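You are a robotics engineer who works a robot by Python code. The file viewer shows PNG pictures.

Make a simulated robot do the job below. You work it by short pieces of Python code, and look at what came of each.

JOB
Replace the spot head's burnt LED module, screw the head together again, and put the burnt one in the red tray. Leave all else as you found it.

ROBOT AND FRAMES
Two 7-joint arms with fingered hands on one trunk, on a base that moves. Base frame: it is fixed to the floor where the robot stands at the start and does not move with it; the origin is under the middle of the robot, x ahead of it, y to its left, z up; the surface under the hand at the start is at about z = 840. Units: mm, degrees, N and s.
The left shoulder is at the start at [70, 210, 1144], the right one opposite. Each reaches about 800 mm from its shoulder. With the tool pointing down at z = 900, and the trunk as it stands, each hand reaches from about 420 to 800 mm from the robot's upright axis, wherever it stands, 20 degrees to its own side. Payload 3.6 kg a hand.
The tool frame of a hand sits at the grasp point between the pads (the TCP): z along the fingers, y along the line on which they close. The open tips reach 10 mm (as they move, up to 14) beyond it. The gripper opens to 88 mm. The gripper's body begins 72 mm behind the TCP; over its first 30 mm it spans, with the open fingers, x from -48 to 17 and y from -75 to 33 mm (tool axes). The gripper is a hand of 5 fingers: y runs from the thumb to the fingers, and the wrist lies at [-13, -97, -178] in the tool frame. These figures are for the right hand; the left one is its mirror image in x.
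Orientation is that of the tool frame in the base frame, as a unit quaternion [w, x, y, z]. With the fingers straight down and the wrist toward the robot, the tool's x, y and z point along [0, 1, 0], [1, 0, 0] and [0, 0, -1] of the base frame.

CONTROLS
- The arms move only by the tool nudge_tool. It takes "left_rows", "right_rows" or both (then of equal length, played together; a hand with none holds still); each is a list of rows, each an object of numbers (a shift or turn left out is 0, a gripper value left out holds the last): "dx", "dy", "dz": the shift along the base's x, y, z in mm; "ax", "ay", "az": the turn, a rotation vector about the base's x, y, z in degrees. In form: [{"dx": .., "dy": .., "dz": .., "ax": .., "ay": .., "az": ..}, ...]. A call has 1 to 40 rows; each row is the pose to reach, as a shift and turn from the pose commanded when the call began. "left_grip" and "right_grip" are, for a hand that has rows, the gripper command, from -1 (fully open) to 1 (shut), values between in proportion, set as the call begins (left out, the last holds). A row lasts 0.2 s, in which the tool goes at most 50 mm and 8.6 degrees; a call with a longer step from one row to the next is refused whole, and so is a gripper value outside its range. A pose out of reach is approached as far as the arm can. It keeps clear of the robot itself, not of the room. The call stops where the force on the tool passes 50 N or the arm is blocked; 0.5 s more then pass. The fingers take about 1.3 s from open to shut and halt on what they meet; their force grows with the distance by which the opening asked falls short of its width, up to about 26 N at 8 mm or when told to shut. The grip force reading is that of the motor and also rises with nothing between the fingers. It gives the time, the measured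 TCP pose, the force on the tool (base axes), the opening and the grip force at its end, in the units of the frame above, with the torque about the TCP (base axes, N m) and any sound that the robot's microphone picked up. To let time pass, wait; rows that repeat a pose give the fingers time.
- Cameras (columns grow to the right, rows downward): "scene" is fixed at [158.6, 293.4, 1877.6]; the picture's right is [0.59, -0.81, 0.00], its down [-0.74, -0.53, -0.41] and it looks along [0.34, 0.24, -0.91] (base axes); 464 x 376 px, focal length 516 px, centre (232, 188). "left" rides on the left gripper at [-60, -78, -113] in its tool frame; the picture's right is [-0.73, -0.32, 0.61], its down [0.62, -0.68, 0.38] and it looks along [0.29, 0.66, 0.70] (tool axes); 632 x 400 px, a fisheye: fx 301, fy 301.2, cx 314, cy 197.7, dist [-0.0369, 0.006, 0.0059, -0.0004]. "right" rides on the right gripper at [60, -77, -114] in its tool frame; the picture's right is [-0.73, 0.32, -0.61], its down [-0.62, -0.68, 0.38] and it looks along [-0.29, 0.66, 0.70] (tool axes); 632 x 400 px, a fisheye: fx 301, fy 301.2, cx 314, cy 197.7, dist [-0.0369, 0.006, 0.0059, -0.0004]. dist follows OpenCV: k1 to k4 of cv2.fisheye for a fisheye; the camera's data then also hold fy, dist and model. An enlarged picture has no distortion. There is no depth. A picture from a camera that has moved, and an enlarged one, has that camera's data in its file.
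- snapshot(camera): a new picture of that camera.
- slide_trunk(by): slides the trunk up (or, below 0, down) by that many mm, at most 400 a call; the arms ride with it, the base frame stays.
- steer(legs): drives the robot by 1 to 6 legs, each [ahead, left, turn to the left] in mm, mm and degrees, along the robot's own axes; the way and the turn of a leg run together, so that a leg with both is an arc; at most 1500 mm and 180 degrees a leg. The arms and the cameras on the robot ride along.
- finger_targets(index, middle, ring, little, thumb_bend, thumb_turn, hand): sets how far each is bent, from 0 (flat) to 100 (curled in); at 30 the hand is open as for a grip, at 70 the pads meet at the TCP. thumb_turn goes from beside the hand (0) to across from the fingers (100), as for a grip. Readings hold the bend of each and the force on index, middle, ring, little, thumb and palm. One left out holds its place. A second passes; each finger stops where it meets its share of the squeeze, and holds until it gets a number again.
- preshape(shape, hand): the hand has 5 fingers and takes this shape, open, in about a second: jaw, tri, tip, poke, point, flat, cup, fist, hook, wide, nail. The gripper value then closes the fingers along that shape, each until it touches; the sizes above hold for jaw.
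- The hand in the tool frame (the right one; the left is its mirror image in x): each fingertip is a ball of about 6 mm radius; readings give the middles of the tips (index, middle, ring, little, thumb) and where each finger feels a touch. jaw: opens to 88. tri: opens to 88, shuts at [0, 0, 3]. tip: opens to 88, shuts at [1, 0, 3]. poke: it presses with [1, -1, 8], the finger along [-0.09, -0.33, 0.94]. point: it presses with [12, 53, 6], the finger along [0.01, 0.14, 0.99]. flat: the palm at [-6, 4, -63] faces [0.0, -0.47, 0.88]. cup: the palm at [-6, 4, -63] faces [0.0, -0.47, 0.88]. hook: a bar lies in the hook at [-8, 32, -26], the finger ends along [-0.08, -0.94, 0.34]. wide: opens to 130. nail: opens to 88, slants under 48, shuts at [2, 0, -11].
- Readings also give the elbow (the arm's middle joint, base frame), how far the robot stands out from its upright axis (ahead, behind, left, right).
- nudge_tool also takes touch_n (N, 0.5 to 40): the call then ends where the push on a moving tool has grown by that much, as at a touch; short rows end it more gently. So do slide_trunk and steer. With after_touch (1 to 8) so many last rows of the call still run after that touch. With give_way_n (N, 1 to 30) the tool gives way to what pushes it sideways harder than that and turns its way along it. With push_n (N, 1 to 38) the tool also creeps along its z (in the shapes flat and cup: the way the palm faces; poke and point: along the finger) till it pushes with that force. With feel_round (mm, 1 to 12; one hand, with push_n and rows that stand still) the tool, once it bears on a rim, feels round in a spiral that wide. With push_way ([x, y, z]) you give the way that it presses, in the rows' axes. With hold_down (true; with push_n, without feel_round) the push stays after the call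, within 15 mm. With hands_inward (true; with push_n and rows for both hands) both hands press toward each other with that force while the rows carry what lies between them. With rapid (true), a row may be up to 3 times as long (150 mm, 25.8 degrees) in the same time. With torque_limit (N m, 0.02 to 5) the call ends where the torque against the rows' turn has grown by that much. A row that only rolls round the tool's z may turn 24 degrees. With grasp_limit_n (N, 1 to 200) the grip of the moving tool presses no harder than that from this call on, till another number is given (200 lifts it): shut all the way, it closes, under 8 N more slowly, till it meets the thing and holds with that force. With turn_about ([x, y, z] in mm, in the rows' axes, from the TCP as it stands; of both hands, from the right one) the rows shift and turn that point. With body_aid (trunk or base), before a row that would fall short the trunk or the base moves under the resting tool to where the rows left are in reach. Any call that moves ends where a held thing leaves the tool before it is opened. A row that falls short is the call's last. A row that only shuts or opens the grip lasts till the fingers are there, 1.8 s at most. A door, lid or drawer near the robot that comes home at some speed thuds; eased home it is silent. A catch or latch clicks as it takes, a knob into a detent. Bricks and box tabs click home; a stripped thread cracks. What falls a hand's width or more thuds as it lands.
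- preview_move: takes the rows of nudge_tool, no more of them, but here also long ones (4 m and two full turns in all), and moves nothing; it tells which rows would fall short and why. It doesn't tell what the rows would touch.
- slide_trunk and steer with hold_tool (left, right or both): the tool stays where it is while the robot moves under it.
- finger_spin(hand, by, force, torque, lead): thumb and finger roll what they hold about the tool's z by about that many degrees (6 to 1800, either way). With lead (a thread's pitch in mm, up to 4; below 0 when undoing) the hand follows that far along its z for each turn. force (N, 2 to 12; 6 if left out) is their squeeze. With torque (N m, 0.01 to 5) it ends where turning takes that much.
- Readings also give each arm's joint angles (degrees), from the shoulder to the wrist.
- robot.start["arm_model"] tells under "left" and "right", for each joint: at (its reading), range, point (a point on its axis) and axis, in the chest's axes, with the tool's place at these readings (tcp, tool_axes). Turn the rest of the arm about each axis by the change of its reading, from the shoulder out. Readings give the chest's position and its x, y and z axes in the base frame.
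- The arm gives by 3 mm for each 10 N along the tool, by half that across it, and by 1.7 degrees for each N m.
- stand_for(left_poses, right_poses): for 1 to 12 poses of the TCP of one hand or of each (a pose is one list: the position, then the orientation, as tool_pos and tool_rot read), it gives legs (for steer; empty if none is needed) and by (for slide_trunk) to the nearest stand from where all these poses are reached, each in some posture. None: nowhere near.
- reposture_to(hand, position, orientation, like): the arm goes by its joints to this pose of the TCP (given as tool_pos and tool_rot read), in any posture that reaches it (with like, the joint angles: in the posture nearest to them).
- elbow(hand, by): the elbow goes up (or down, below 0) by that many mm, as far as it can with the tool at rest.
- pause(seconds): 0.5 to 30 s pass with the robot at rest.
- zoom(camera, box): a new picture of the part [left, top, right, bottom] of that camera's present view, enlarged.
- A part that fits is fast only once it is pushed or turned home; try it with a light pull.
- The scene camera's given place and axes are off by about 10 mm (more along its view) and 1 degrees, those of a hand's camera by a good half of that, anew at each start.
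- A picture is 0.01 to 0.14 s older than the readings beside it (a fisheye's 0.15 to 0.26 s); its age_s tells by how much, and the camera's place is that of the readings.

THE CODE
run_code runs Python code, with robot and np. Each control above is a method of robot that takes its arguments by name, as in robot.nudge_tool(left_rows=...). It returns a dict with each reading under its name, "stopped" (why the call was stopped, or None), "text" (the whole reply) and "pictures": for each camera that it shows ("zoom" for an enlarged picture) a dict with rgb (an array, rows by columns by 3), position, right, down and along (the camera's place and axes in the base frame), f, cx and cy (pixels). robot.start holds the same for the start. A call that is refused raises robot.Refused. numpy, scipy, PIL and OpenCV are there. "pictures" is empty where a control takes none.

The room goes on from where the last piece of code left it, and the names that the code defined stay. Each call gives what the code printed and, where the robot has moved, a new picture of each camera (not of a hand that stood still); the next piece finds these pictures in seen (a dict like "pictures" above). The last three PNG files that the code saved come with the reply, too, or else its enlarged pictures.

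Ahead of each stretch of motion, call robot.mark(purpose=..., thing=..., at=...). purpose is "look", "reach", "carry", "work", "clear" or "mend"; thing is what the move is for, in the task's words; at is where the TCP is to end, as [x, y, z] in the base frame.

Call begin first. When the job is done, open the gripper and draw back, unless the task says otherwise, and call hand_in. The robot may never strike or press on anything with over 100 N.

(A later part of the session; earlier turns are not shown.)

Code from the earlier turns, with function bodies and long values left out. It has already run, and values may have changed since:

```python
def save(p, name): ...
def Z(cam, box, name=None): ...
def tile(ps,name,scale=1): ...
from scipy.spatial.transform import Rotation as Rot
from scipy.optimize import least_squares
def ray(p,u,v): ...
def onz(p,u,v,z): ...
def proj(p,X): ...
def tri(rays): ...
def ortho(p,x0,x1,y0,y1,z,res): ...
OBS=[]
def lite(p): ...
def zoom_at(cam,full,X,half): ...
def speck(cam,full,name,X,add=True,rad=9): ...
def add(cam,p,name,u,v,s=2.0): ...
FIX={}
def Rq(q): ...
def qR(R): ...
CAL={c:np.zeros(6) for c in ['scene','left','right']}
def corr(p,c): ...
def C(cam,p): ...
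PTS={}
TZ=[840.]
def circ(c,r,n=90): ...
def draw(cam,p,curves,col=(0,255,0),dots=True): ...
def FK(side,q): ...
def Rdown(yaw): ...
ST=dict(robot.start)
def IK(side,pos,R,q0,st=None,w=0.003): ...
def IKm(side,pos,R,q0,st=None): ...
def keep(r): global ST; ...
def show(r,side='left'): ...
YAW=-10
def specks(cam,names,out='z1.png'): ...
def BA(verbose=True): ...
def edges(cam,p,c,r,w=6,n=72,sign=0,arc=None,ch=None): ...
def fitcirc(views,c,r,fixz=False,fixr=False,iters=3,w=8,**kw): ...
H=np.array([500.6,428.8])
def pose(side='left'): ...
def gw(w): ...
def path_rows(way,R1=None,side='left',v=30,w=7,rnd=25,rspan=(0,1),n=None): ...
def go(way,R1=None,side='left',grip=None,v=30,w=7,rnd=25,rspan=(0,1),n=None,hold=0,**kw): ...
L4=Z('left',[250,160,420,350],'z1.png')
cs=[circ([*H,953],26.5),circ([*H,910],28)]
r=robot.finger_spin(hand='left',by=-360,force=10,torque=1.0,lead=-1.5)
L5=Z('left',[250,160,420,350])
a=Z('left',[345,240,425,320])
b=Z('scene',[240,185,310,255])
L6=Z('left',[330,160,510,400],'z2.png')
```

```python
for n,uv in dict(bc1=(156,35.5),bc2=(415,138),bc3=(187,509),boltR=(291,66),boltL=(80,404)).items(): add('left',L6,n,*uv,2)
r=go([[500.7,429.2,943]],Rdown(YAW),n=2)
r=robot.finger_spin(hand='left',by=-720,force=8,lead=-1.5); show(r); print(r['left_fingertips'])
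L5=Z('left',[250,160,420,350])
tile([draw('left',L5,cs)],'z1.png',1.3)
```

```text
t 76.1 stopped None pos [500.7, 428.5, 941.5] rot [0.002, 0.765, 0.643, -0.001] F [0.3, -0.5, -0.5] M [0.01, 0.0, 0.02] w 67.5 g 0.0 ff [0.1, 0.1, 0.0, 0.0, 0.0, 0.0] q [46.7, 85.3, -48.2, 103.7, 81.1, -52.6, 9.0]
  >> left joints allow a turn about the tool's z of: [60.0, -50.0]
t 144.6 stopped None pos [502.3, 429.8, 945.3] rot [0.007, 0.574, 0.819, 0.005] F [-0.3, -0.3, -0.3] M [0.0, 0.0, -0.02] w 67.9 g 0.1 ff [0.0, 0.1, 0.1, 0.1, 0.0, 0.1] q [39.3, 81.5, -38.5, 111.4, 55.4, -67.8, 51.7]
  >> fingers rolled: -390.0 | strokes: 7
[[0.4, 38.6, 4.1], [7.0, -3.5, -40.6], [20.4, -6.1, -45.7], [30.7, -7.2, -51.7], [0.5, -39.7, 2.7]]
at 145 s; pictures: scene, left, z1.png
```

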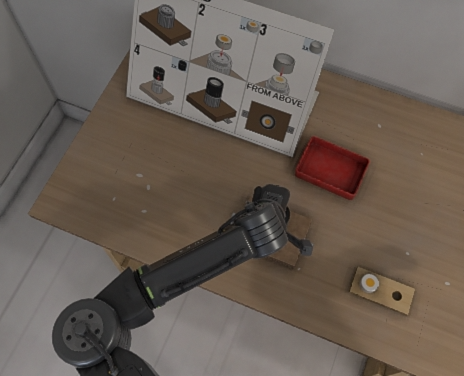

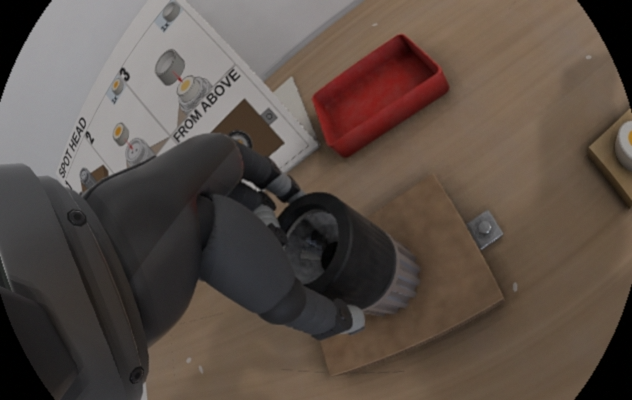

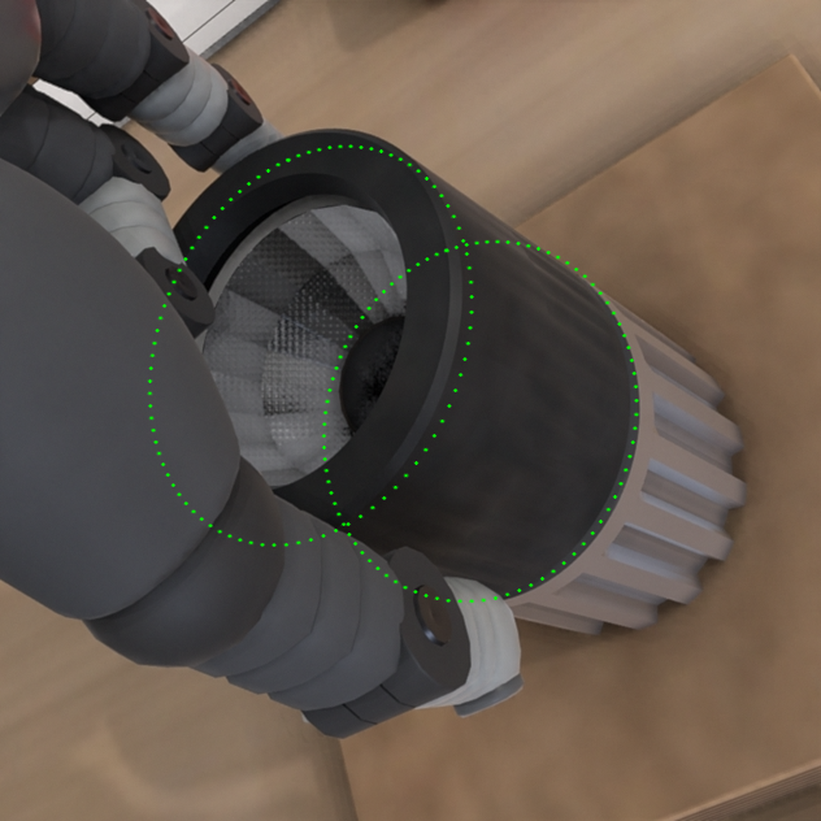

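```python
F3=specks('left','ACEFG')
L7=Z('left',[315,165,535,385],'z2.png')
for n in ['bc0','bc1','bc2','bc3','boltR','boltL']: print(n,proj(C('left',L7),PTS[n]))
a=Z('left',[40,0,200,200]); save(a,'z3.png')
```

```text
bc0 [[-28.06 199.26]]
bc1 [[230.63  37.32]]
bc2 [[426.55 310.72]]
bc3 [[ 32.53 461.22]]
boltR [[355.91 145.41]]
boltL [[ -0.44 325.24]]
at 145 s; pictures: z1.png, z2.png, z3.png
```

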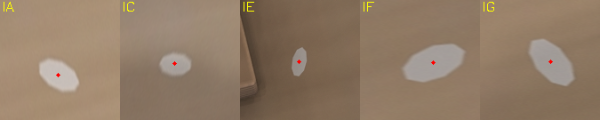

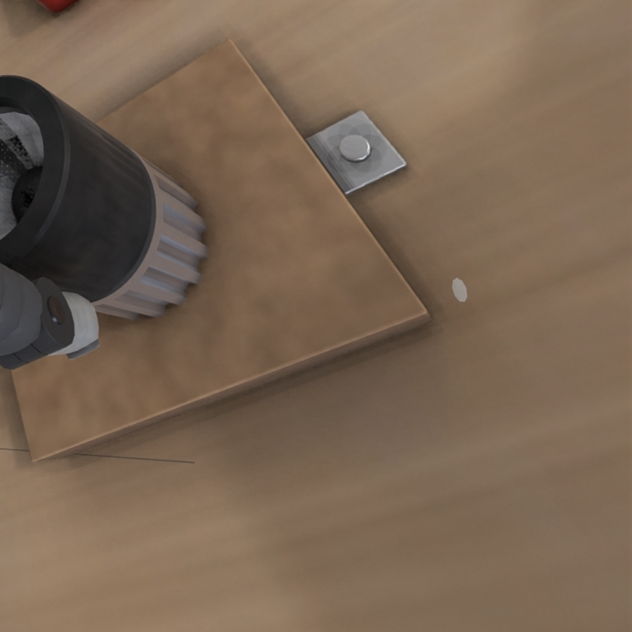

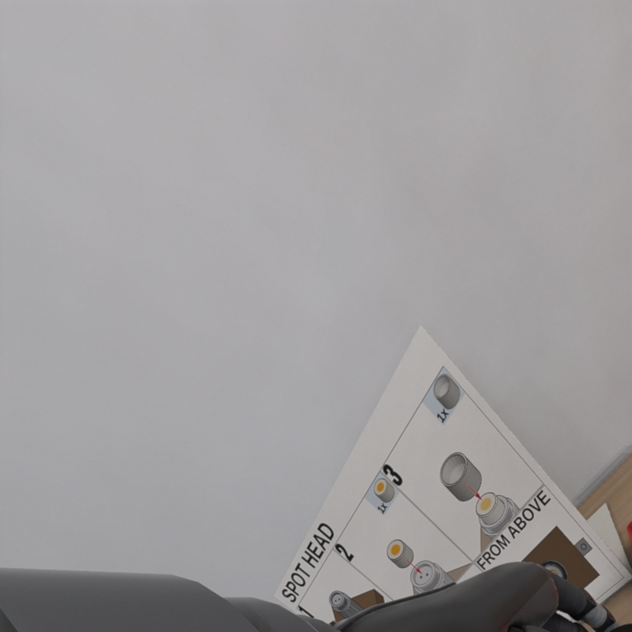

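```python
for n,uv in dict(bc1=(230,39),bc2=(427,314),bc3=(33,461),boltR=(354.5,147.5)).items(): add('left',L7,n,*uv,2)
def BA(verbose=True):
    names=sorted({o[2] for o in OBS if o[2] not in FIX})
    names=[n for n in names if len(n)==1 or sum(o[2]==n for o in OBS)>1]
    x0=[*CAL['scene'],*CAL['left'],*CAL['right'],TZ[0]]
    for n in names:
        if n not in PTS:
            rs=[ray(C(o[0],o[1]),o[3],o[4]) for o in OBS if o[2]==n]
            PTS[n]=tri(rs)[0] if len(rs)>1 else rs[0][0]+rs[0][1]*(840-rs[0][0][2])/rs[0][1][2]
        x0+=list(PTS[n])
    obs=[o for o in OBS if o[2] in names or o[2] in FIX]
    keys=sorted({tuple(np.round(o[1]['position'],0)) for o in obs if o[0]!='scene'}); nP=19+3*len(names)
    x0+= [0]*(6*len(keys))
    def f(x):
        cal=dict(scene=x[:6],left=x[6:12],right=x[12:18]); P=dict(zip(names,x[19:nP].reshape(-1,3))); P.update(FIX)
        dv=dict(zip(keys,x[nP:].reshape(-1,6)))
        r=[];cache={}
        for c,p,n,u,v,s in obs:
            k=(c,tuple(np.round(p['position'],0)),n in FIX)
            if k not in cache:
                q=corr(p,cal[c])
                if c!='scene' and n not in FIX:   # reading noise acts about the TCP
                    d=dv[k[1]]; Rn=Rot.from_rotvec(np.radians(d[3:])).as_matrix(); M=np.array([q['right'],q['down'],q['along']]).T
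                    tc=q['position']+M@np.array([0 if c=='left' else 0,55,147.])+M[:,0]*(0)
                    q['position']=tc+Rn@(q['position']-tc)+d[:3]; q['right'],q['down'],q['along']=(Rn@M).T
                cache[k]=q
            q=cache[k]; q2={**p,**{kk:q[kk] for kk in('position','right','down','along')}}
            r+=list((proj(q2,P[n])[0]-[u,v])/s)
        r+=list(cal['scene']/[6,6,15,.6,.6,.6])+list(cal['left']/[3.5,3.5,8,.4,.4,.4])+list(cal['right']/[3.5,3.5,8,.4,.4,.4])+[(x[18]-840)/4]
        r+=[(P[n][2]-x[18])/0.1 for n in names if len(n)==1]
        r+=list((x[nP:].reshape(-1,6)/[.4,.4,.4,.13,.13,.13]).ravel())
        return np.array(r)
    s=least_squares(f,x0,x_scale='jac'); x=s.x
    CAL.update(scene=x[:6],left=x[6:12],right=x[12:18]); TZ[0]=x[18]; PTS.update(zip(names,x[19:nP].reshape(-1,3)))
    sd=np.sqrt(np.diag(np.linalg.inv(s.jac.T@s.jac)))
    if verbose:
        print(CAL,TZ,'rms',np.sqrt(np.mean(s.fun**2)),'sd left',sd[6:12])
        for i,n in enumerate(names):
            if len(n)>1: print(n,PTS[n],sd[19+3*i:22+3*i])
        print(x[nP:].reshape(-1,6))
        print([(o[0],o[2],np.round(s.fun[2*i:2*i+2],1)) for i,o in enumerate(obs) if np.abs(s.fun[2*i:2*i+2]).max()>2])
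        print('centre',np.mean([PTS[f'bc{i}'] for i in range(4)],0),(PTS['boltL']+PTS['boltR'])/2)
BA()
```

```text
{'scene': array([ 1.03,  0.14, -5.43, -0.44,  0.33, -0.12]), 'left': array([ 0.1 ,  0.84, -9.95, -0.01, -0.1 ,  0.31]), 'right': array([-3.47,  3.69, 12.34, -0.24, -0.63,  0.23])} [np.float64(840.6210650150015)] rms 0.3451490203292025 sd left [0.57 0.59 1.31 0.12 0.11 0.13]
bc0 [536.97 508.62 863.88] [3.42 1.89 5.35]
bc1 [569.6  373.86 862.63] [2.25 0.78 3.18]
bc2 [462.67 348.59 864.09] [1.05 0.75 2.39]
bc3 [430.48 483.71 862.85] [0.96 1.13 2.09]
boltL [481.01 508.83 846.55] [1.27 1.13 2.3 ]
boltR [518.37 348.86 848.26] [1.38 0.74 2.32]
hole [535.41 149.76 852.87] [1.27 1.02 1.28]
new [521.54 208.19 869.16] [1.17 0.9  1.25]
rc0 [541.65 243.49 852.12] [1.16 0.88 1.41]
rc1 [569.59 127.01 851.78] [1.36 1.09 1.32]
rc2 [516.01 113.91 851.84] [1.31 1.1  1.27]
rc3 [488.2  230.12 851.49] [1.22 1.   1.68]
[[-0.33 -0.04 -0.52 -0.02  0.1  -0.04]
 [ 0.17  0.09  0.13 -0.    0.02  0.04]
 [ 0.19  0.05 -0.03  0.01 -0.02  0.05]
 [ 0.   -0.08  0.48  0.08 -0.08 -0.06]
 [-0.03 -0.01 -0.07  0.04  0.04 -0.  ]]
[]
centre [499.93 428.69 863.36] [499.69 428.85 847.4 ]
at 145 s; pictures: none, as the robot has not moved
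```

```python
H=np.array([500.0,428.8])
def yaw(side='left'):
    y=Rq(ST[f'{side}_tool_rot']).apply([0,1,0]); return np.degrees(np.arctan2(y[1],y[0]))
def grip(g,side='left',n=1,**kw):
    return show(robot.nudge_tool(**{f'{side}_rows':[{}]*n if False else [dict(dx=0)]*n,f'{side}_grip':g},**kw),side)
robot.mark(purpose='work',thing="spot head's black bezel (unscrew)",at=[500,428.8,946])
r=go([[*H,944]],Rdown(-58),w=12.5 if False else 8.4,n=None) if False else None
rows=path_rows([[*H,944]],Rdown(-58),w=8.4); print(len(rows)); print(robot.preview_move(left_rows=rows)['text'])
r=show(robot.nudge_tool(left_rows=rows))
r=grip(1,grasp_limit_n=8); print(r['left_fingertips'])
```

```text
14
every row is in reach
left fingertips at the last pose, as now bent (base frame): [[521.0, 396.0, 940.0], [504.0, 436.0, 984.0], [514.0, 446.0, 990.0], [521.0, 451.0, 996.0], [479.0, 463.0, 941.0]]
t 147.9 stopped None pos [500.3, 429.2, 943.4] rot [0.001, 0.961, 0.275, -0.001] F [-0.3, 1.8, 0.3] M [0.02, -0.01, 0.0] w 67.9 g 0.1 ff [0.1, 0.1, 0.1, 0.1, 0.0, 0.1] q [49.3, 73.1, -40.6, 80.8, 108.4, -77.0, -57.5]
  >> left joints allow a turn about the tool's z of: [10.0, -90.0]
t 149.3 stopped None pos [500.2, 429.8, 943.5] rot [0.001, 0.961, 0.277, -0.001] F [1.3, -1.4, -0.4] M [0.02, -0.01, 0.0] w 50.5 g 7.7 ff [7.1, 0.0, 0.0, 0.0, 6.5, 0.0] q [49.3, 73.0, -40.5, 80.7, 108.3, -77.0, -57.4]
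  >> left joints allow a turn about the tool's z of: [10.0, -90.0]
[[0.0, 32.4, 3.8], [7.2, -3.6, -43.2], [20.5, -5.8, -48.5], [30.2, -6.7, -54.2], [-0.3, -31.5, 2.7]]
at 149 s; pictures: scene, left
```

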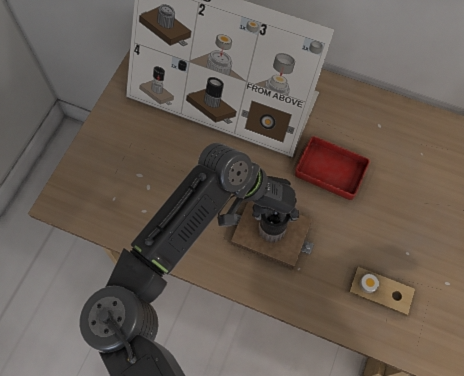

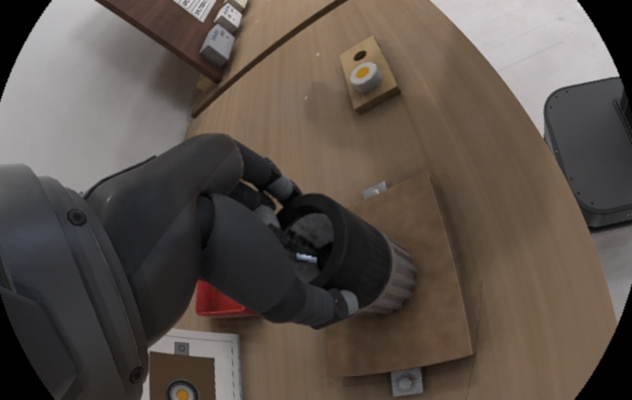

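```python
def turn_rows(a,dz=0,dxy=(0,0),step=16):
    n=int(np.ceil(abs(a)*1.4/step)); rows=[]
    for k in range(1,n+1):
        t=k/n; s=3*t*t-2*t**3
        rows.append(dict(az=float(a*s),dz=float(dz*s),dx=float(dxy[0]*s),dy=float(dxy[1]*s)))
    return rows
rows=turn_rows(90,0.4); print(len(rows), robot.preview_move(left_rows=rows)['text'])
r=show(robot.nudge_tool(left_rows=rows,torque_limit=0.4)); print(r['left_fingertips'],yaw())
r=show(robot.nudge_tool(left_rows=[dict(dz=1.5),dict(dz=3)],touch_n=3)); print(r['left_fingertips'])
```

```text
8 every row is in reach
left fingertips at the last pose, as now bent (base frame): [[527.0, 447.0, 942.0], [494.0, 434.0, 988.0], [484.0, 444.0, 994.0], [478.0, 451.0, 999.0], [474.0, 413.0, 941.0]]
t 151.5 stopped None pos [500.6, 429.3, 943.7] rot [0.001, 0.482, 0.876, 0.002] F [3.7, -0.7, 0.5] M [0.02, -0.02, -0.05] w 49.8 g 8.1 ff [8.3, 0.0, 0.1, 0.1, 5.9, 0.0] q [44.5, 78.5, -42.9, 112.4, 49.8, -77.9, 64.5]
  >> left joints allow a turn about the tool's z of: [100.0, 0.0]
[[-1.8, 32.7, 2.5], [6.9, -2.1, -49.4], [20.5, -3.9, -55.1], [31.7, -4.8, -58.4], [-1.9, -29.8, 2.0]] 32.358305570242045
t 152.2 stopped None pos [500.6, 429.2, 943.7] rot [0.0, 0.483, 0.876, 0.0] F [5.3, -1.3, -2.7] M [0.0, -0.01, -0.05] w 49.8 g 8.2 ff [8.2, 0.0, 0.1, 0.1, 5.7, 0.0] q [44.6, 78.5, -42.8, 112.5, 50.0, -78.0, 64.4]
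  >> left joints allow a turn about the tool's z of: [100.0, 0.0]
[[-1.8, 32.7, 2.5], [6.9, -2.1, -49.4], [20.5, -3.9, -55.1], [31.7, -4.8, -58.4], [-1.9, -29.8, 2.0]]
at 152 s; pictures: scene, left
```

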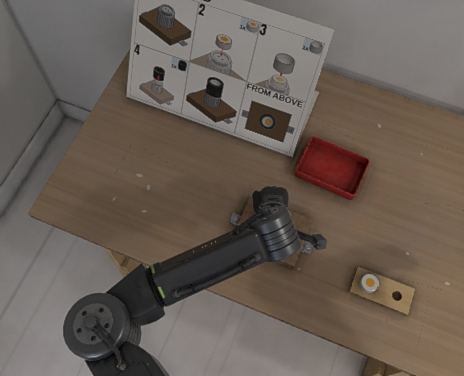

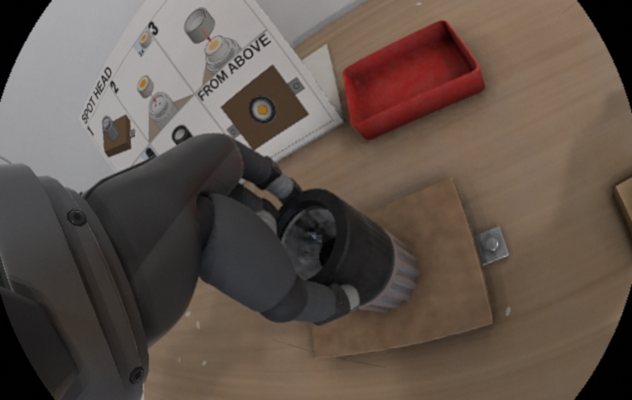

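```python
def back(a,dz=0,dxy=(0,0),w=67):
    return robot.nudge_tool(left_rows=[dict(dx=0)]+turn_rows(a,dz,dxy,step=20),left_grip=gw(w))
def brief(r,tag=''):
    keep(r); t=np.array(r['left_fingertips']); print(tag,r['time'],r['stopped'],r['left_tool_pos'],'yaw %.1f'%yaw(),'F',r['left_ft_force'],'M',r['left_moment'],'w',r['left_width'],'g',r['left_gripper_force'],'mid',(t[0]+t[4])/2, [l for l in r['text'].split('\n') if 'sound' in l or 'hear' in l or 'mean' in l])
    return r
TURNED=840
for k in range(3):
    brief(back(-90,dz=-2.0,dxy=(1.0,0.5) if k==0 else (0,0)),'back')
    brief(robot.nudge_tool(left_rows=[dict(dx=0)],left_grip=1),'grip')
    rows=turn_rows(90,2.4); rows+=[rows[-1]]*2
    r=brief(robot.nudge_tool(left_rows=rows,torque_limit=0.4),'turn'); TURNED+=90
    if r['stopped'] or r['left_ft_force'][2]>-1.3: break
print(r['text'])
```

```text
back 155.5 None [501.0, 429.7, 944.2] yaw -58.0 F [0.5, 0.1, 0.0] M [-0.01, -0.02, 0.01] w 67.4 g 0.1 mid [ 0.   -1.15  2.7 ] []
grip 157.1 None [502.0, 429.2, 946.0] yaw -57.7 F [1.0, -0.8, -0.1] M [-0.03, -0.01, 0.01] w 50.2 g 7.9 mid [ 0.35 -0.6   2.4 ] ['left_mean force: [0.35, -0.73, 0.03]', 'right_mean force: [0.06, 0.08, -0.14]']
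turn 159.3 None [500.9, 430.2, 945.7] yaw 32.1 F [3.3, -2.2, -3.0] M [0.01, -0.01, -0.01] w 50.2 g 7.7 mid [-0.1   0.5   2.25] ['left_mean force: [2.88, -0.69, -2.59]', 'right_mean force: [-0.11, -0.2, 0.25]']
back 162.7 None [502.6, 429.9, 945.0] yaw -57.7 F [0.3, 0.2, -0.1] M [-0.01, 0.01, 0.02] w 68.9 g 0.0 mid [ 0.   -0.2   3.45] []
grip 164.2 None [502.7, 430.0, 944.5] yaw -57.6 F [1.0, 0.2, 0.3] M [0.0, -0.05, 0.03] w 50.2 g 8.2 mid [ 0.55 -0.1   2.4 ] ['left_mean force: [0.33, -0.29, 0.12]', 'right_mean force: [0.04, 0.0, 0.01]']
turn 166.6 None [501.1, 430.6, 947.4] yaw 32.3 F [2.5, -1.2, -3.9] M [-0.02, -0.03, -0.03] w 50.2 g 7.8 mid [-0.8   0.75  2.9 ] ['left_mean force: [1.69, -0.92, -3.32]', 'right_mean force: [-0.02, -0.31, 0.1]']
back 170.4 None [500.3, 430.0, 946.2] yaw -57.6 F [0.2, 0.3, 0.0] M [0.02, -0.01, 0.0] w 68.0 g 0.0 mid [0.3 0.1 3.3] []
grip 172.0 None [501.8, 429.4, 945.3] yaw -58.0 F [1.2, -0.5, 0.8] M [0.01, -0.01, 0.01] w 49.4 g 8.3 mid [-0.25 -0.15  2.5 ] ['left_mean force: [0.3, -0.07, -0.05]', 'right_mean force: [-0.01, -0.09, 0.07]']
turn 174.1 None [501.8, 429.7, 949.5] yaw 32.3 F [0.0, 0.1, -0.5] M [0.03, 0.02, 0.0] w 49.0 g 7.9 mid [-0.45  0.9   2.7 ] ['left_mean force: [0.11, 0.41, 0.06]', 'right_mean force: [0.06, 0.49, 0.32]']
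time: 174.1
left_tool_pos: [501.8, 429.7, 949.5]
left_tool_rot: [-0.002, 0.483, 0.876, 0.002]
left_ft_force: [0.0, 0.1, -0.5]
left_mean force: [0.11, 0.41, 0.06]
left_moment: [0.03, 0.02, 0.0]
left_width: 49.0
left_gripper_force: 7.9
left_shape: tip
left_bend: [46.0, 100.0, 100.0, 100.0, 49.0, 99.0]
left_finger forces: [7.5, 0.0, 0.1, 0.0, 7.6, 0.0]
left_fingertips: [[-0.6, 32.4, 2.6], [7.0, -1.4, -49.2], [21.6, -3.9, -55.0], [31.2, -5.6, -59.7], [-0.3, -30.6, 2.8]]
left_touch: [[-0.7, 29.0, 3.5], -, -, -, [0.0, -25.7, 2.3]]
left_joint angles: [47.9, 78.7, -45.8, 112.1, 50.7, -78.2, 64.3]
left_elbow: [144.3, 508.3, 1104.7]
right_tool_pos: [584.0, 8.4, 1039.8]
right_tool_rot: [0.0, 0.707, 0.707, -0.001]
right_ft_force: [-0.6, -1.1, 0.0]
right_mean force: [0.06, 0.49, 0.32]
right_moment: [0.02, -0.01, -0.03]
right_width: 87.6
right_gripper_force: 0.0
right_shape: jaw
right_bend: [30.0, 30.0, 30.0, 30.0, 30.0, 97.0]
right_finger forces: [0.0, 0.0, 0.1, 0.0, 0.0, 0.0]
right_fingertips: [[4.7, 48.8, 1.3], [-9.1, 50.5, 2.8], [-22.8, 50.6, -0.4], [-36.3, 48.5, -16.3], [-0.1, -49.6, 0.5]]
right_joint angles: [101.7, 17.3, -91.7, 89.0, -114.3, 80.7, -105.9]
right_elbow: [363.5, -274.6, 1203.8]
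left joints allow a turn about the tool's z of: [100.0, 0.0]
trunk travel left (down, up): [-678.0, 262.0]
robot x, y, heading: [3.7, 1.1, -0.0]
stands out: [648.0, 267.0, 578.0, 332.0]
chest position: [2.6, 1.8, 1143.9]
chest axes: [[1.0, 0.0002, -0.0031], [-0.0002, 1.0, -0.0015], [0.0031, 0.0015, 1.0]]
at 174 s; pictures: scene, left
```

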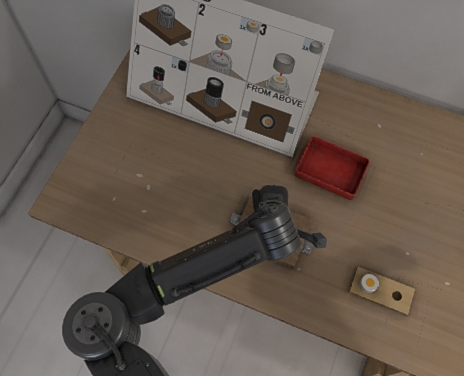

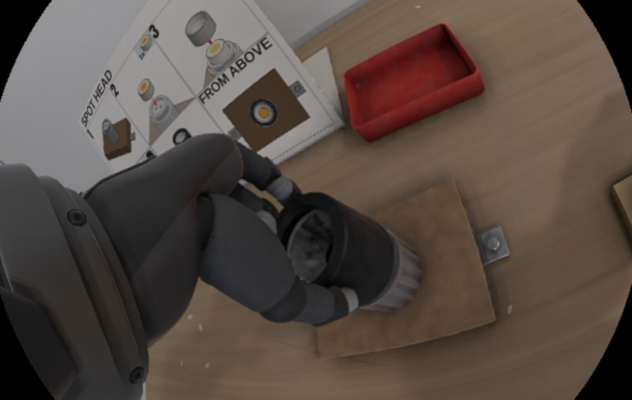

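```python
PB=pose()[0].copy()
BEZ=np.array([432.,588.])
robot.mark(purpose='carry',thing="spot head's black bezel (lift off and set aside)",at=[432,588,875])
rows=[dict(dz=z) for z in (3,8,15,24,33,42,50,56,58)]
r=brief(robot.nudge_tool(left_rows=rows))
LB=Z('left',[270,170,450,350],'z1.png'); Z('scene',[240,185,310,255],'z2.png')
```

```text
176.4 None [501.6, 430.5, 1006.4] yaw 32.2 F [0.0, 0.7, -0.3] M [-0.02, 0.01, -0.03] w 49.0 g 8.0 mid [-0.45  0.9   2.7 ] []
at 176 s; pictures: scene, left, z1.png, z2.png
```

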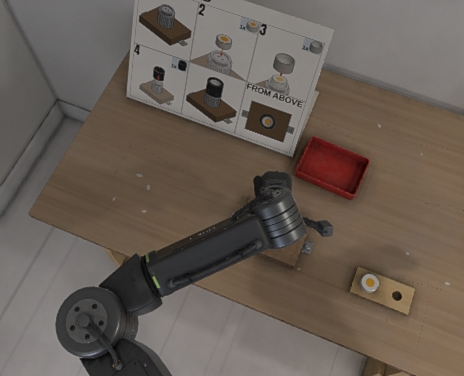

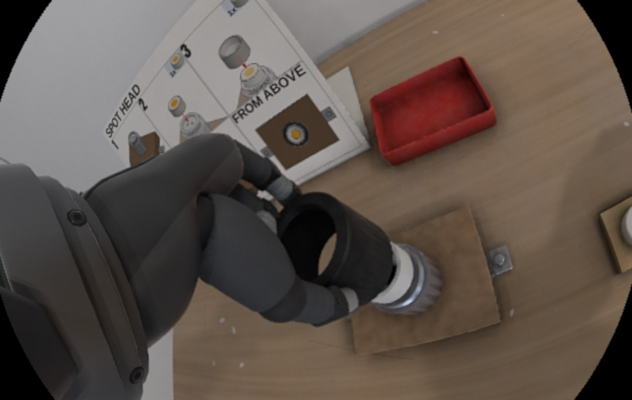

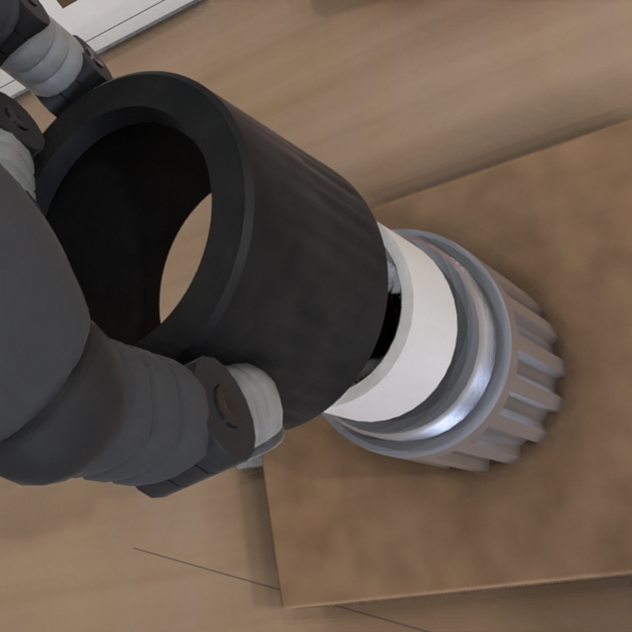

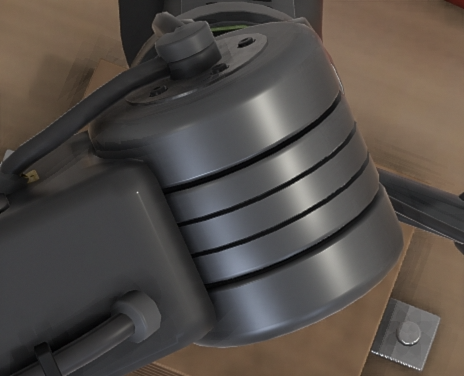

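```python
rows=path_rows([[440,570,1006],[*BEZ,960],[*BEZ,884]],Rdown(32),v=36,rnd=45)
print(robot.preview_move(left_rows=rows)['text'])
r=brief(robot.nudge_tool(left_rows=rows))
r=brief(robot.nudge_tool(left_rows=[dict(dz=-z) for z in np.arange(2,17,2.)],touch_n=2.5)); print(r['text'][:200])
Z('left',[270,170,450,350],'z1.png');
```

```text
every row is in reach
left fingertips at the last pose, as now bent (base frame): [[458.0, 604.0, 881.0], [426.0, 592.0, 933.0], [417.0, 603.0, 939.0], [410.0, 611.0, 943.0], [406.0, 570.0, 881.0]]
 179.4 None [431.3, 588.8, 883.9] yaw 32.1 F [-0.3, -0.3, -0.6] M [0.02, -0.01, 0.0] w 49.8 g 7.9 mid [-0.1   0.2   2.75] []
 181.4 stopped in row 8 (left hand): the force on the tool changed by as much as was asked; the commanded pose now lies on the row's line, as far along as the tool got [432.6, 587.6, 873.9] yaw 32.1 F [-0.3, -0.5, 1.7] M [0.01, -0.01, 0.0] w 49.3 g 8.3 mid [-0.55 -0.55  3.25] []
time: 181.4
left_tool_pos: [432.6, 587.6, 873.9]
left_tool_rot: [-0.001, 0.484, 0.875, -0.001]
left_ft_force: [-0.3, -0.5, 1.7]
left_moment: [0.01, -0.01, 0.0]
left_width: 49.3
left_gripper_force: 8.3
at 181 s; pictures: scene, left, z1.png
```

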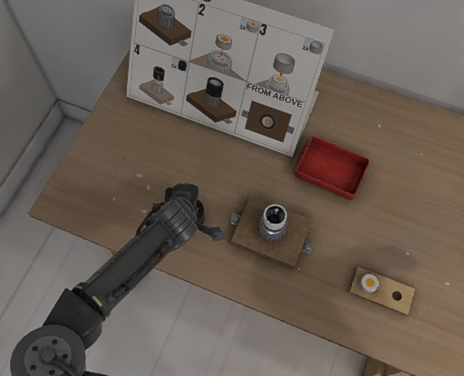

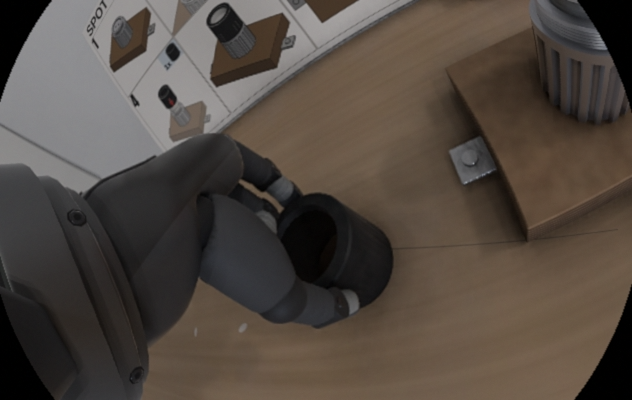

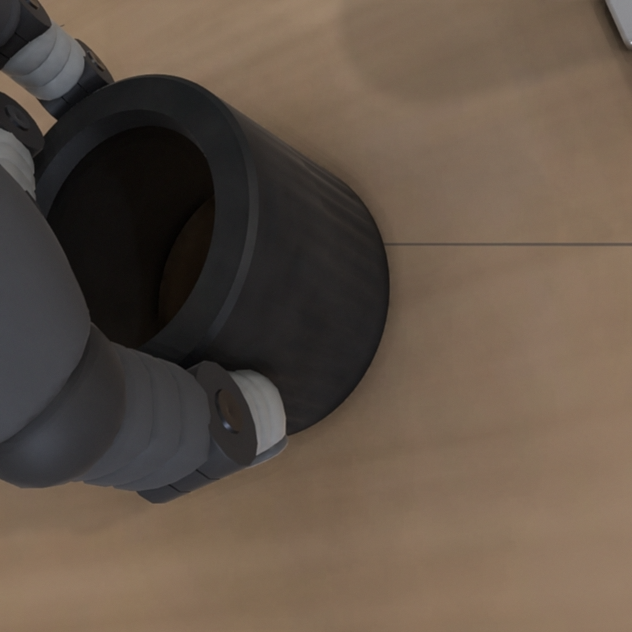

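```python
PBEZ=pose()[0].copy(); LBZ=Z('left',[270,170,450,350])
F4=specks('left','FG','z3.png')
S2=Z('scene',[238,190,310,250]); L8=Z('left',[440,0,632,250])
for n in ['bc0','bc3','boltL']: print(n,proj(C('left',L8),PTS[n]))
x,e=fitcirc([('scene',S2)],[*H,949],23,fixz=True,w=12,sign=-1); print(x,e)
tile([S2,draw('scene',S2,[circ(x[:3],x[3]),circ([*x[:2],926],x[3])])],'z1.png',1.8); save(L8,'z2.png')
```

```text
bc0 [[211.92 423.62]]
bc3 [[306.07 585.88]]
boltL [[228.54 513.72]]
[500.79 429.   949.    22.05] 0.03386962081292211
at 181 s; pictures: z3.png, z1.png, z2.png
```

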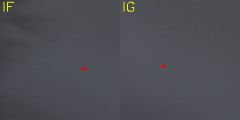

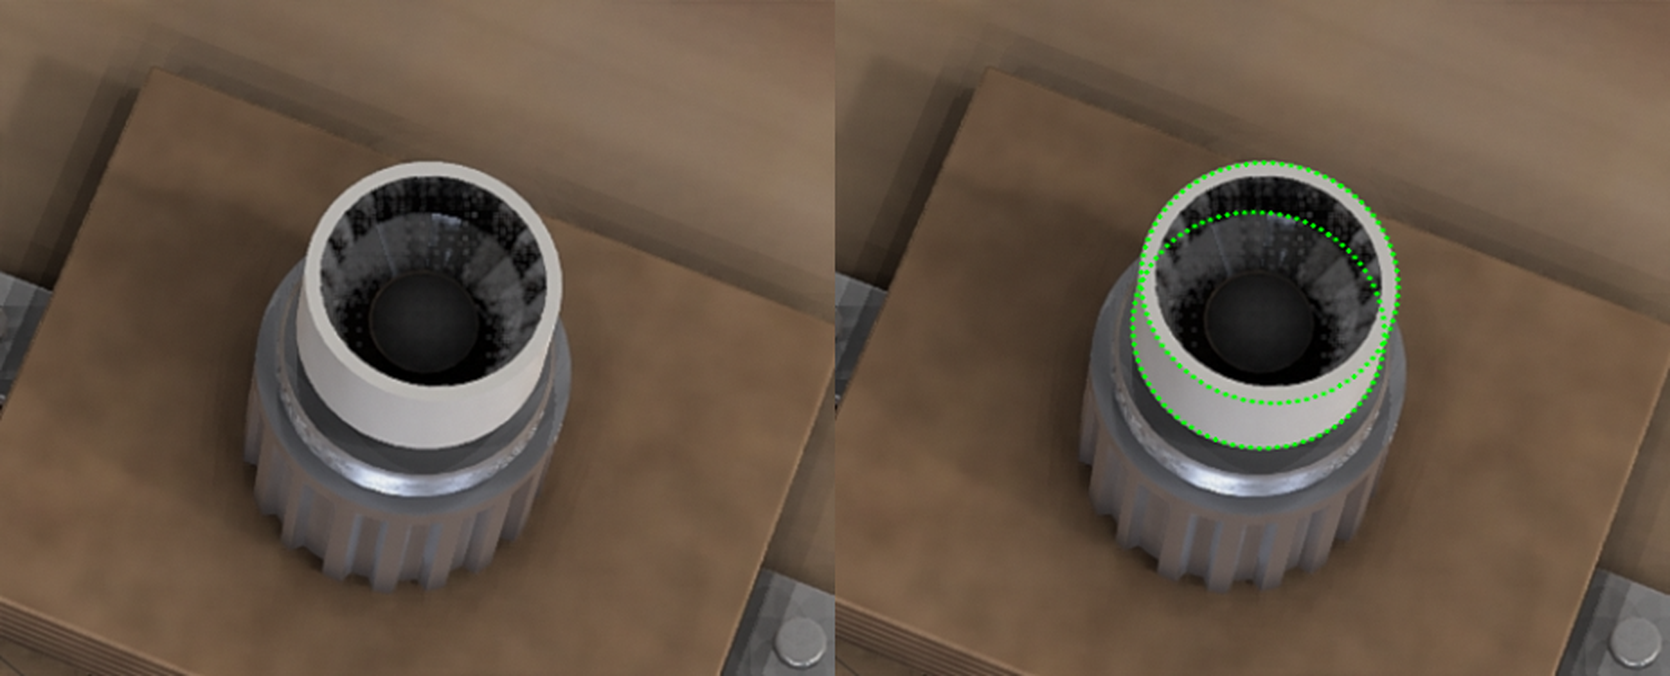

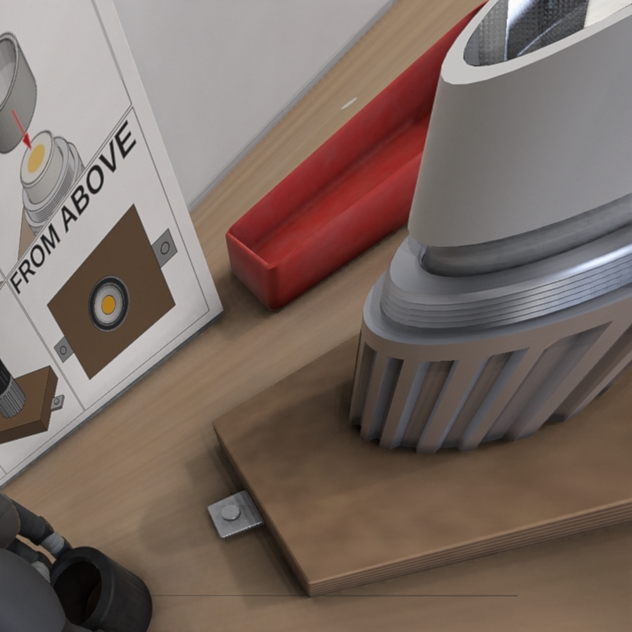

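```python
del OBS[-2:]
for n,uv in dict(bc0=(213,425),bc3=(308,585),boltL=(231,512)).items(): add('left',L8,n,*uv,2)
robot.mark(purpose='clear',thing="spot head's black bezel",at=[432,588,920])
brief(robot.nudge_tool(left_rows=[dict(dx=0)],left_grip=gw(64)))
robot.mark(purpose='reach',thing="spot head's reflector",at=[501,429.4,942])
H=np.array([501.0,429.4])
r=go([[*BEZ,935],[462,515,985],[*H,985],[*H,942]],Rdown(15),v=34,rnd=22,rspan=(0.15,0.8),hold=1)
p=Z('left',[270,170,450,350]); tile([draw('left',p,[circ([*H,949],22),circ([*H,926],22),circ([*H,916],25)])],'z1.png',1.3)
```

```text
183.1 None [432.6, 587.9, 873.5] yaw 32.1 F [0.3, -0.2, 0.3] M [-0.01, 0.0, -0.03] w 64.9 g 0.0 mid [-1.05 -0.85  3.15] ['left_mean force: [0.02, 0.04, 0.48]', 'right_mean force: [-0.04, 0.0, 0.11]']
t 186.1 stopped None pos [499.5, 429.7, 942.7] rot [0.004, 0.609, 0.793, -0.002] F [-0.3, 0.3, -0.3] M [0.03, -0.02, 0.04] w 65.1 g 0.0 ff [0.0, 0.0, 0.0, 0.0, 0.0, 0.1] q [68.8, 85.1, -70.9, 110.6, 61.5, -61.0, 47.5]
  >> left joints allow a turn about the tool's z of: [90.0, -30.0]
at 186 s; pictures: scene, left, z1.png
```

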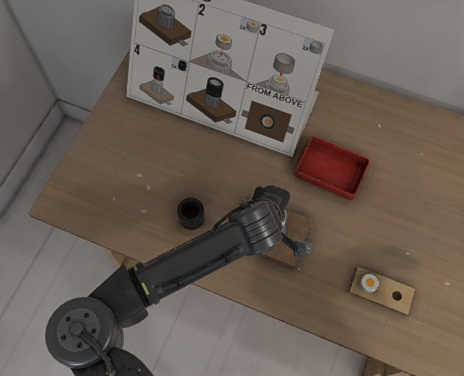

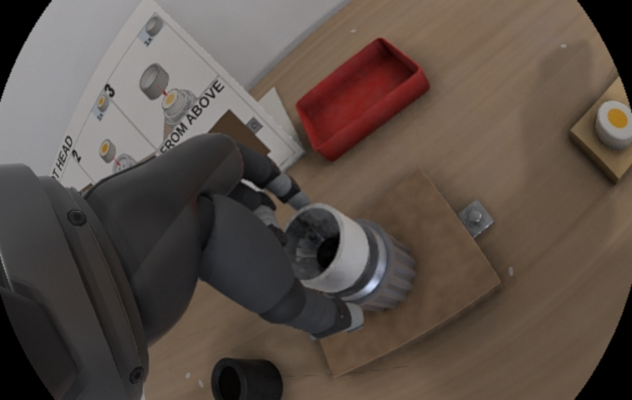

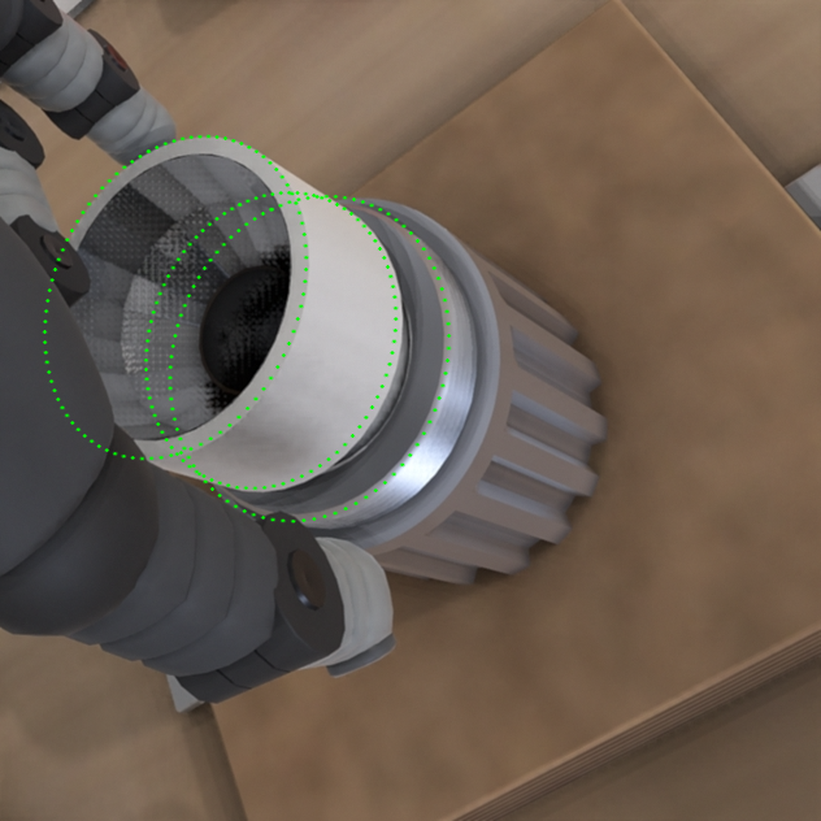

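```python
CMD={'left':[np.array([500.1,429.6,942.5]),Rdown(15)],'right':[np.array([583.6,7.8,1040.8]),Rdown(0)]}
def pose(side='left'): return CMD[side][0].copy(),CMD[side][1]
def meas(side='left'): return np.array(ST[f'{side}_tool_pos'],float),Rq(ST[f'{side}_tool_rot'])
def nud(rows=None,side='left',grip=None,tag='',other=None,**kw):
    a={f'{side}_rows':rows}
    if grip is not None: a[f'{side}_grip']=grip
    if other is not None: a['right_rows']=other
    r=robot.nudge_tool(**a,**kw); keep(r)
    for sd,rw in [(side,rows)]+([('right',other)] if other is not None else []):
        l=rw[-1]; p,R=CMD[sd]; pm,Rm=meas(sd)
        p=p+[l.get('dx',0),l.get('dy',0),l.get('dz',0)]; R=Rot.from_rotvec(np.radians([l.get('ax',0),l.get('ay',0),l.get('az',0)]))*R
        if r['stopped'] or 'push_n' in kw or 'give_way_n' in kw or np.linalg.norm(pm-p)>5:
            F=np.array(r[f'{sd}_ft_force']); d=pm-F*[.15,.15,.3]-p
            p=p+np.where(np.abs(d)>1.5,d,0.25*d)
            dr=(Rm*R.inv()).as_rotvec()
            if np.degrees(np.linalg.norm(dr))>1.5: R=Rm
        elif np.linalg.norm(r[f'{sd}_ft_force'])<1.5:
            p=p+0.25*(pm-p); R=Rot.from_rotvec(0.2*(Rm*R.inv()).as_rotvec())*R
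        CMD[sd]=[p,R]
    t=np.array(r[f'{side}_fingertips'])
    print(tag,r['time'],r['stopped'],'pos',r[f'{side}_tool_pos'],'cmd',CMD[side][0],'yaw %.1f'%yaw(side),'F',r.get(f'{side}_mean force',r[f'{side}_ft_force']),'M',r[f'{side}_moment'],'w',r[f'{side}_width'],'g',r[f'{side}_gripper_force'],'mid',(t[0]+t[4])/2)
    extra=[l for l in r['text'].split('\n') if not(l.startswith('left') or l.startswith('right') or l.split(':')[0] in('time','trunk travel left (down, up)','robot x, y, heading','stands out','chest position','chest axes'))]
    if extra: print('  >>',' | '.join(extra))
    return r
def go(way,R1=None,side='left',grip=None,v=30,w=7,rnd=25,rspan=(0,1),n=None,hold=0,**kw):
    rows=path_rows(way,R1,side,v,w,rnd,rspan,n); rows+= [rows[-1]]*hold
    return nud(rows,side,grip,**kw)
r=nud([dict(dx=0.7)],grip=1,grasp_limit_n=6)
PREF_H=meas()[0]; LR0=Z('left',[270,170,450,350])
REF=np.array([545.,572.])
robot.mark(purpose='carry',thing="spot head's reflector (lift off and set aside)",at=[545,572,857])
r=nud([dict(dz=z) for z in (2,6,12,19,25,28)])
LR1=Z('left',[270,170,450,350]); tile([LR0,LR1],'z1.png',1.2)
```

```text
188.1 None pos [499.9, 428.9, 941.9] cmd [500.57 429.43 942.35] yaw 15.0 F [-0.4, 0.4, -0.5] M [0.03, 0.01, -0.02] w 39.9 g 6.3 mid [-0.05  0.75  2.7 ]
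 189.8 None pos [499.9, 428.1, 971.2] cmd [500.41 429.09 970.56] yaw 15.0 F [0.4, -0.2, 0.4] M [0.0, 0.01, -0.01] w 38.9 g 6.0 mid [-0.65  1.05  2.25]
at 190 s; pictures: scene, left, z1.png
```

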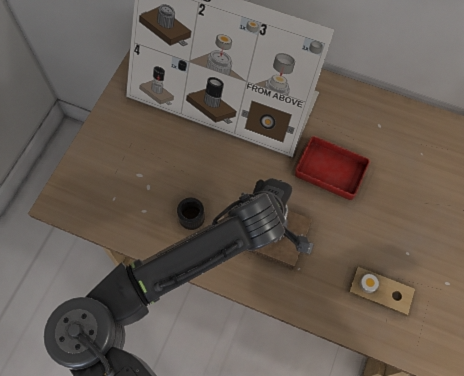

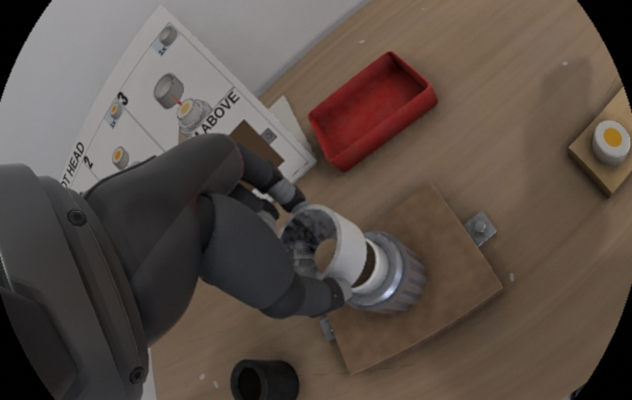

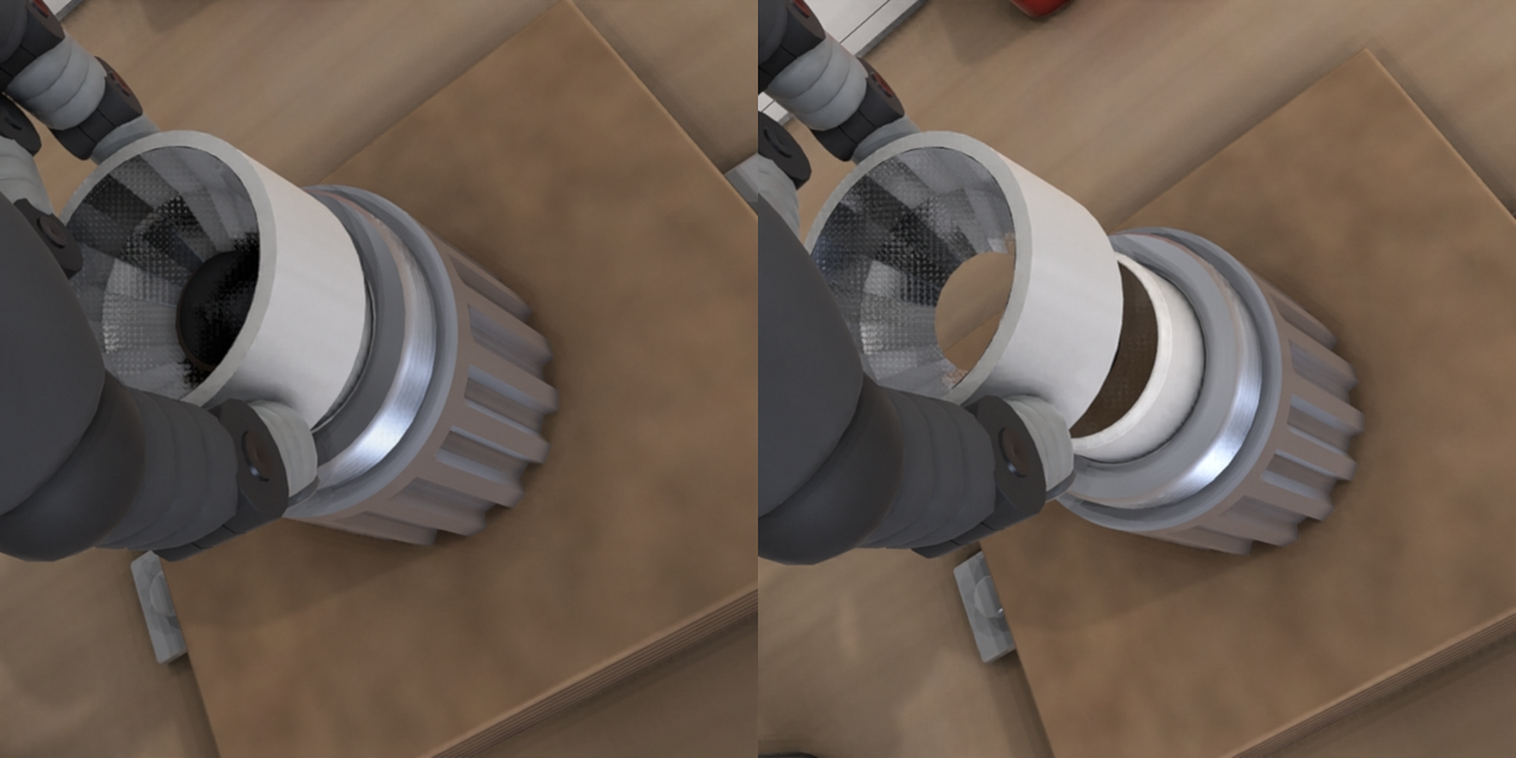

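```python
r=go([[535,545,972],[*REF,935],[*REF,866]],Rdown(15),v=34,rnd=40)
r=nud([dict(dz=-z) for z in np.arange(2,15,2.)],touch_n=2.0)
PREF=meas()[0]; CREF=pose()[0]
LR2=Z('left',[270,170,450,350]); S3=Z('scene',[238,190,310,250]); L9=Z('left',[400,60,632,300])
tile([LR2,L9],'z1.png',1.2); tile([S3],'z2.png',1.8)
```

```text
192.4 None pos [544.6, 572.1, 865.9] cmd [544.9  572.02 865.98] yaw 15.0 F [-0.8, -0.4, -0.2] M [-0.01, 0.0, -0.03] w 39.1 g 5.7 mid [-0.05  1.25  2.9 ]
 194.3 stopped in row 7 (left hand): the force on the tool changed by as much as was asked; the commanded pose now lies on the row's line, as far along as the tool got pos [544.3, 571.9, 855.1] cmd [544.75 572.   854.92] yaw 15.0 F [0.0, -0.1, 0.6] M [0.03, 0.04, -0.02] w 39.1 g 6.2 mid [-0.05  1.25  2.9 ]
  >> stopped in row 7 (left hand): the force on the tool changed by as much as was asked; the commanded pose now lies on the row's line, as far along as the tool got
at 194 s; pictures: scene, left, z1.png, z2.png
```

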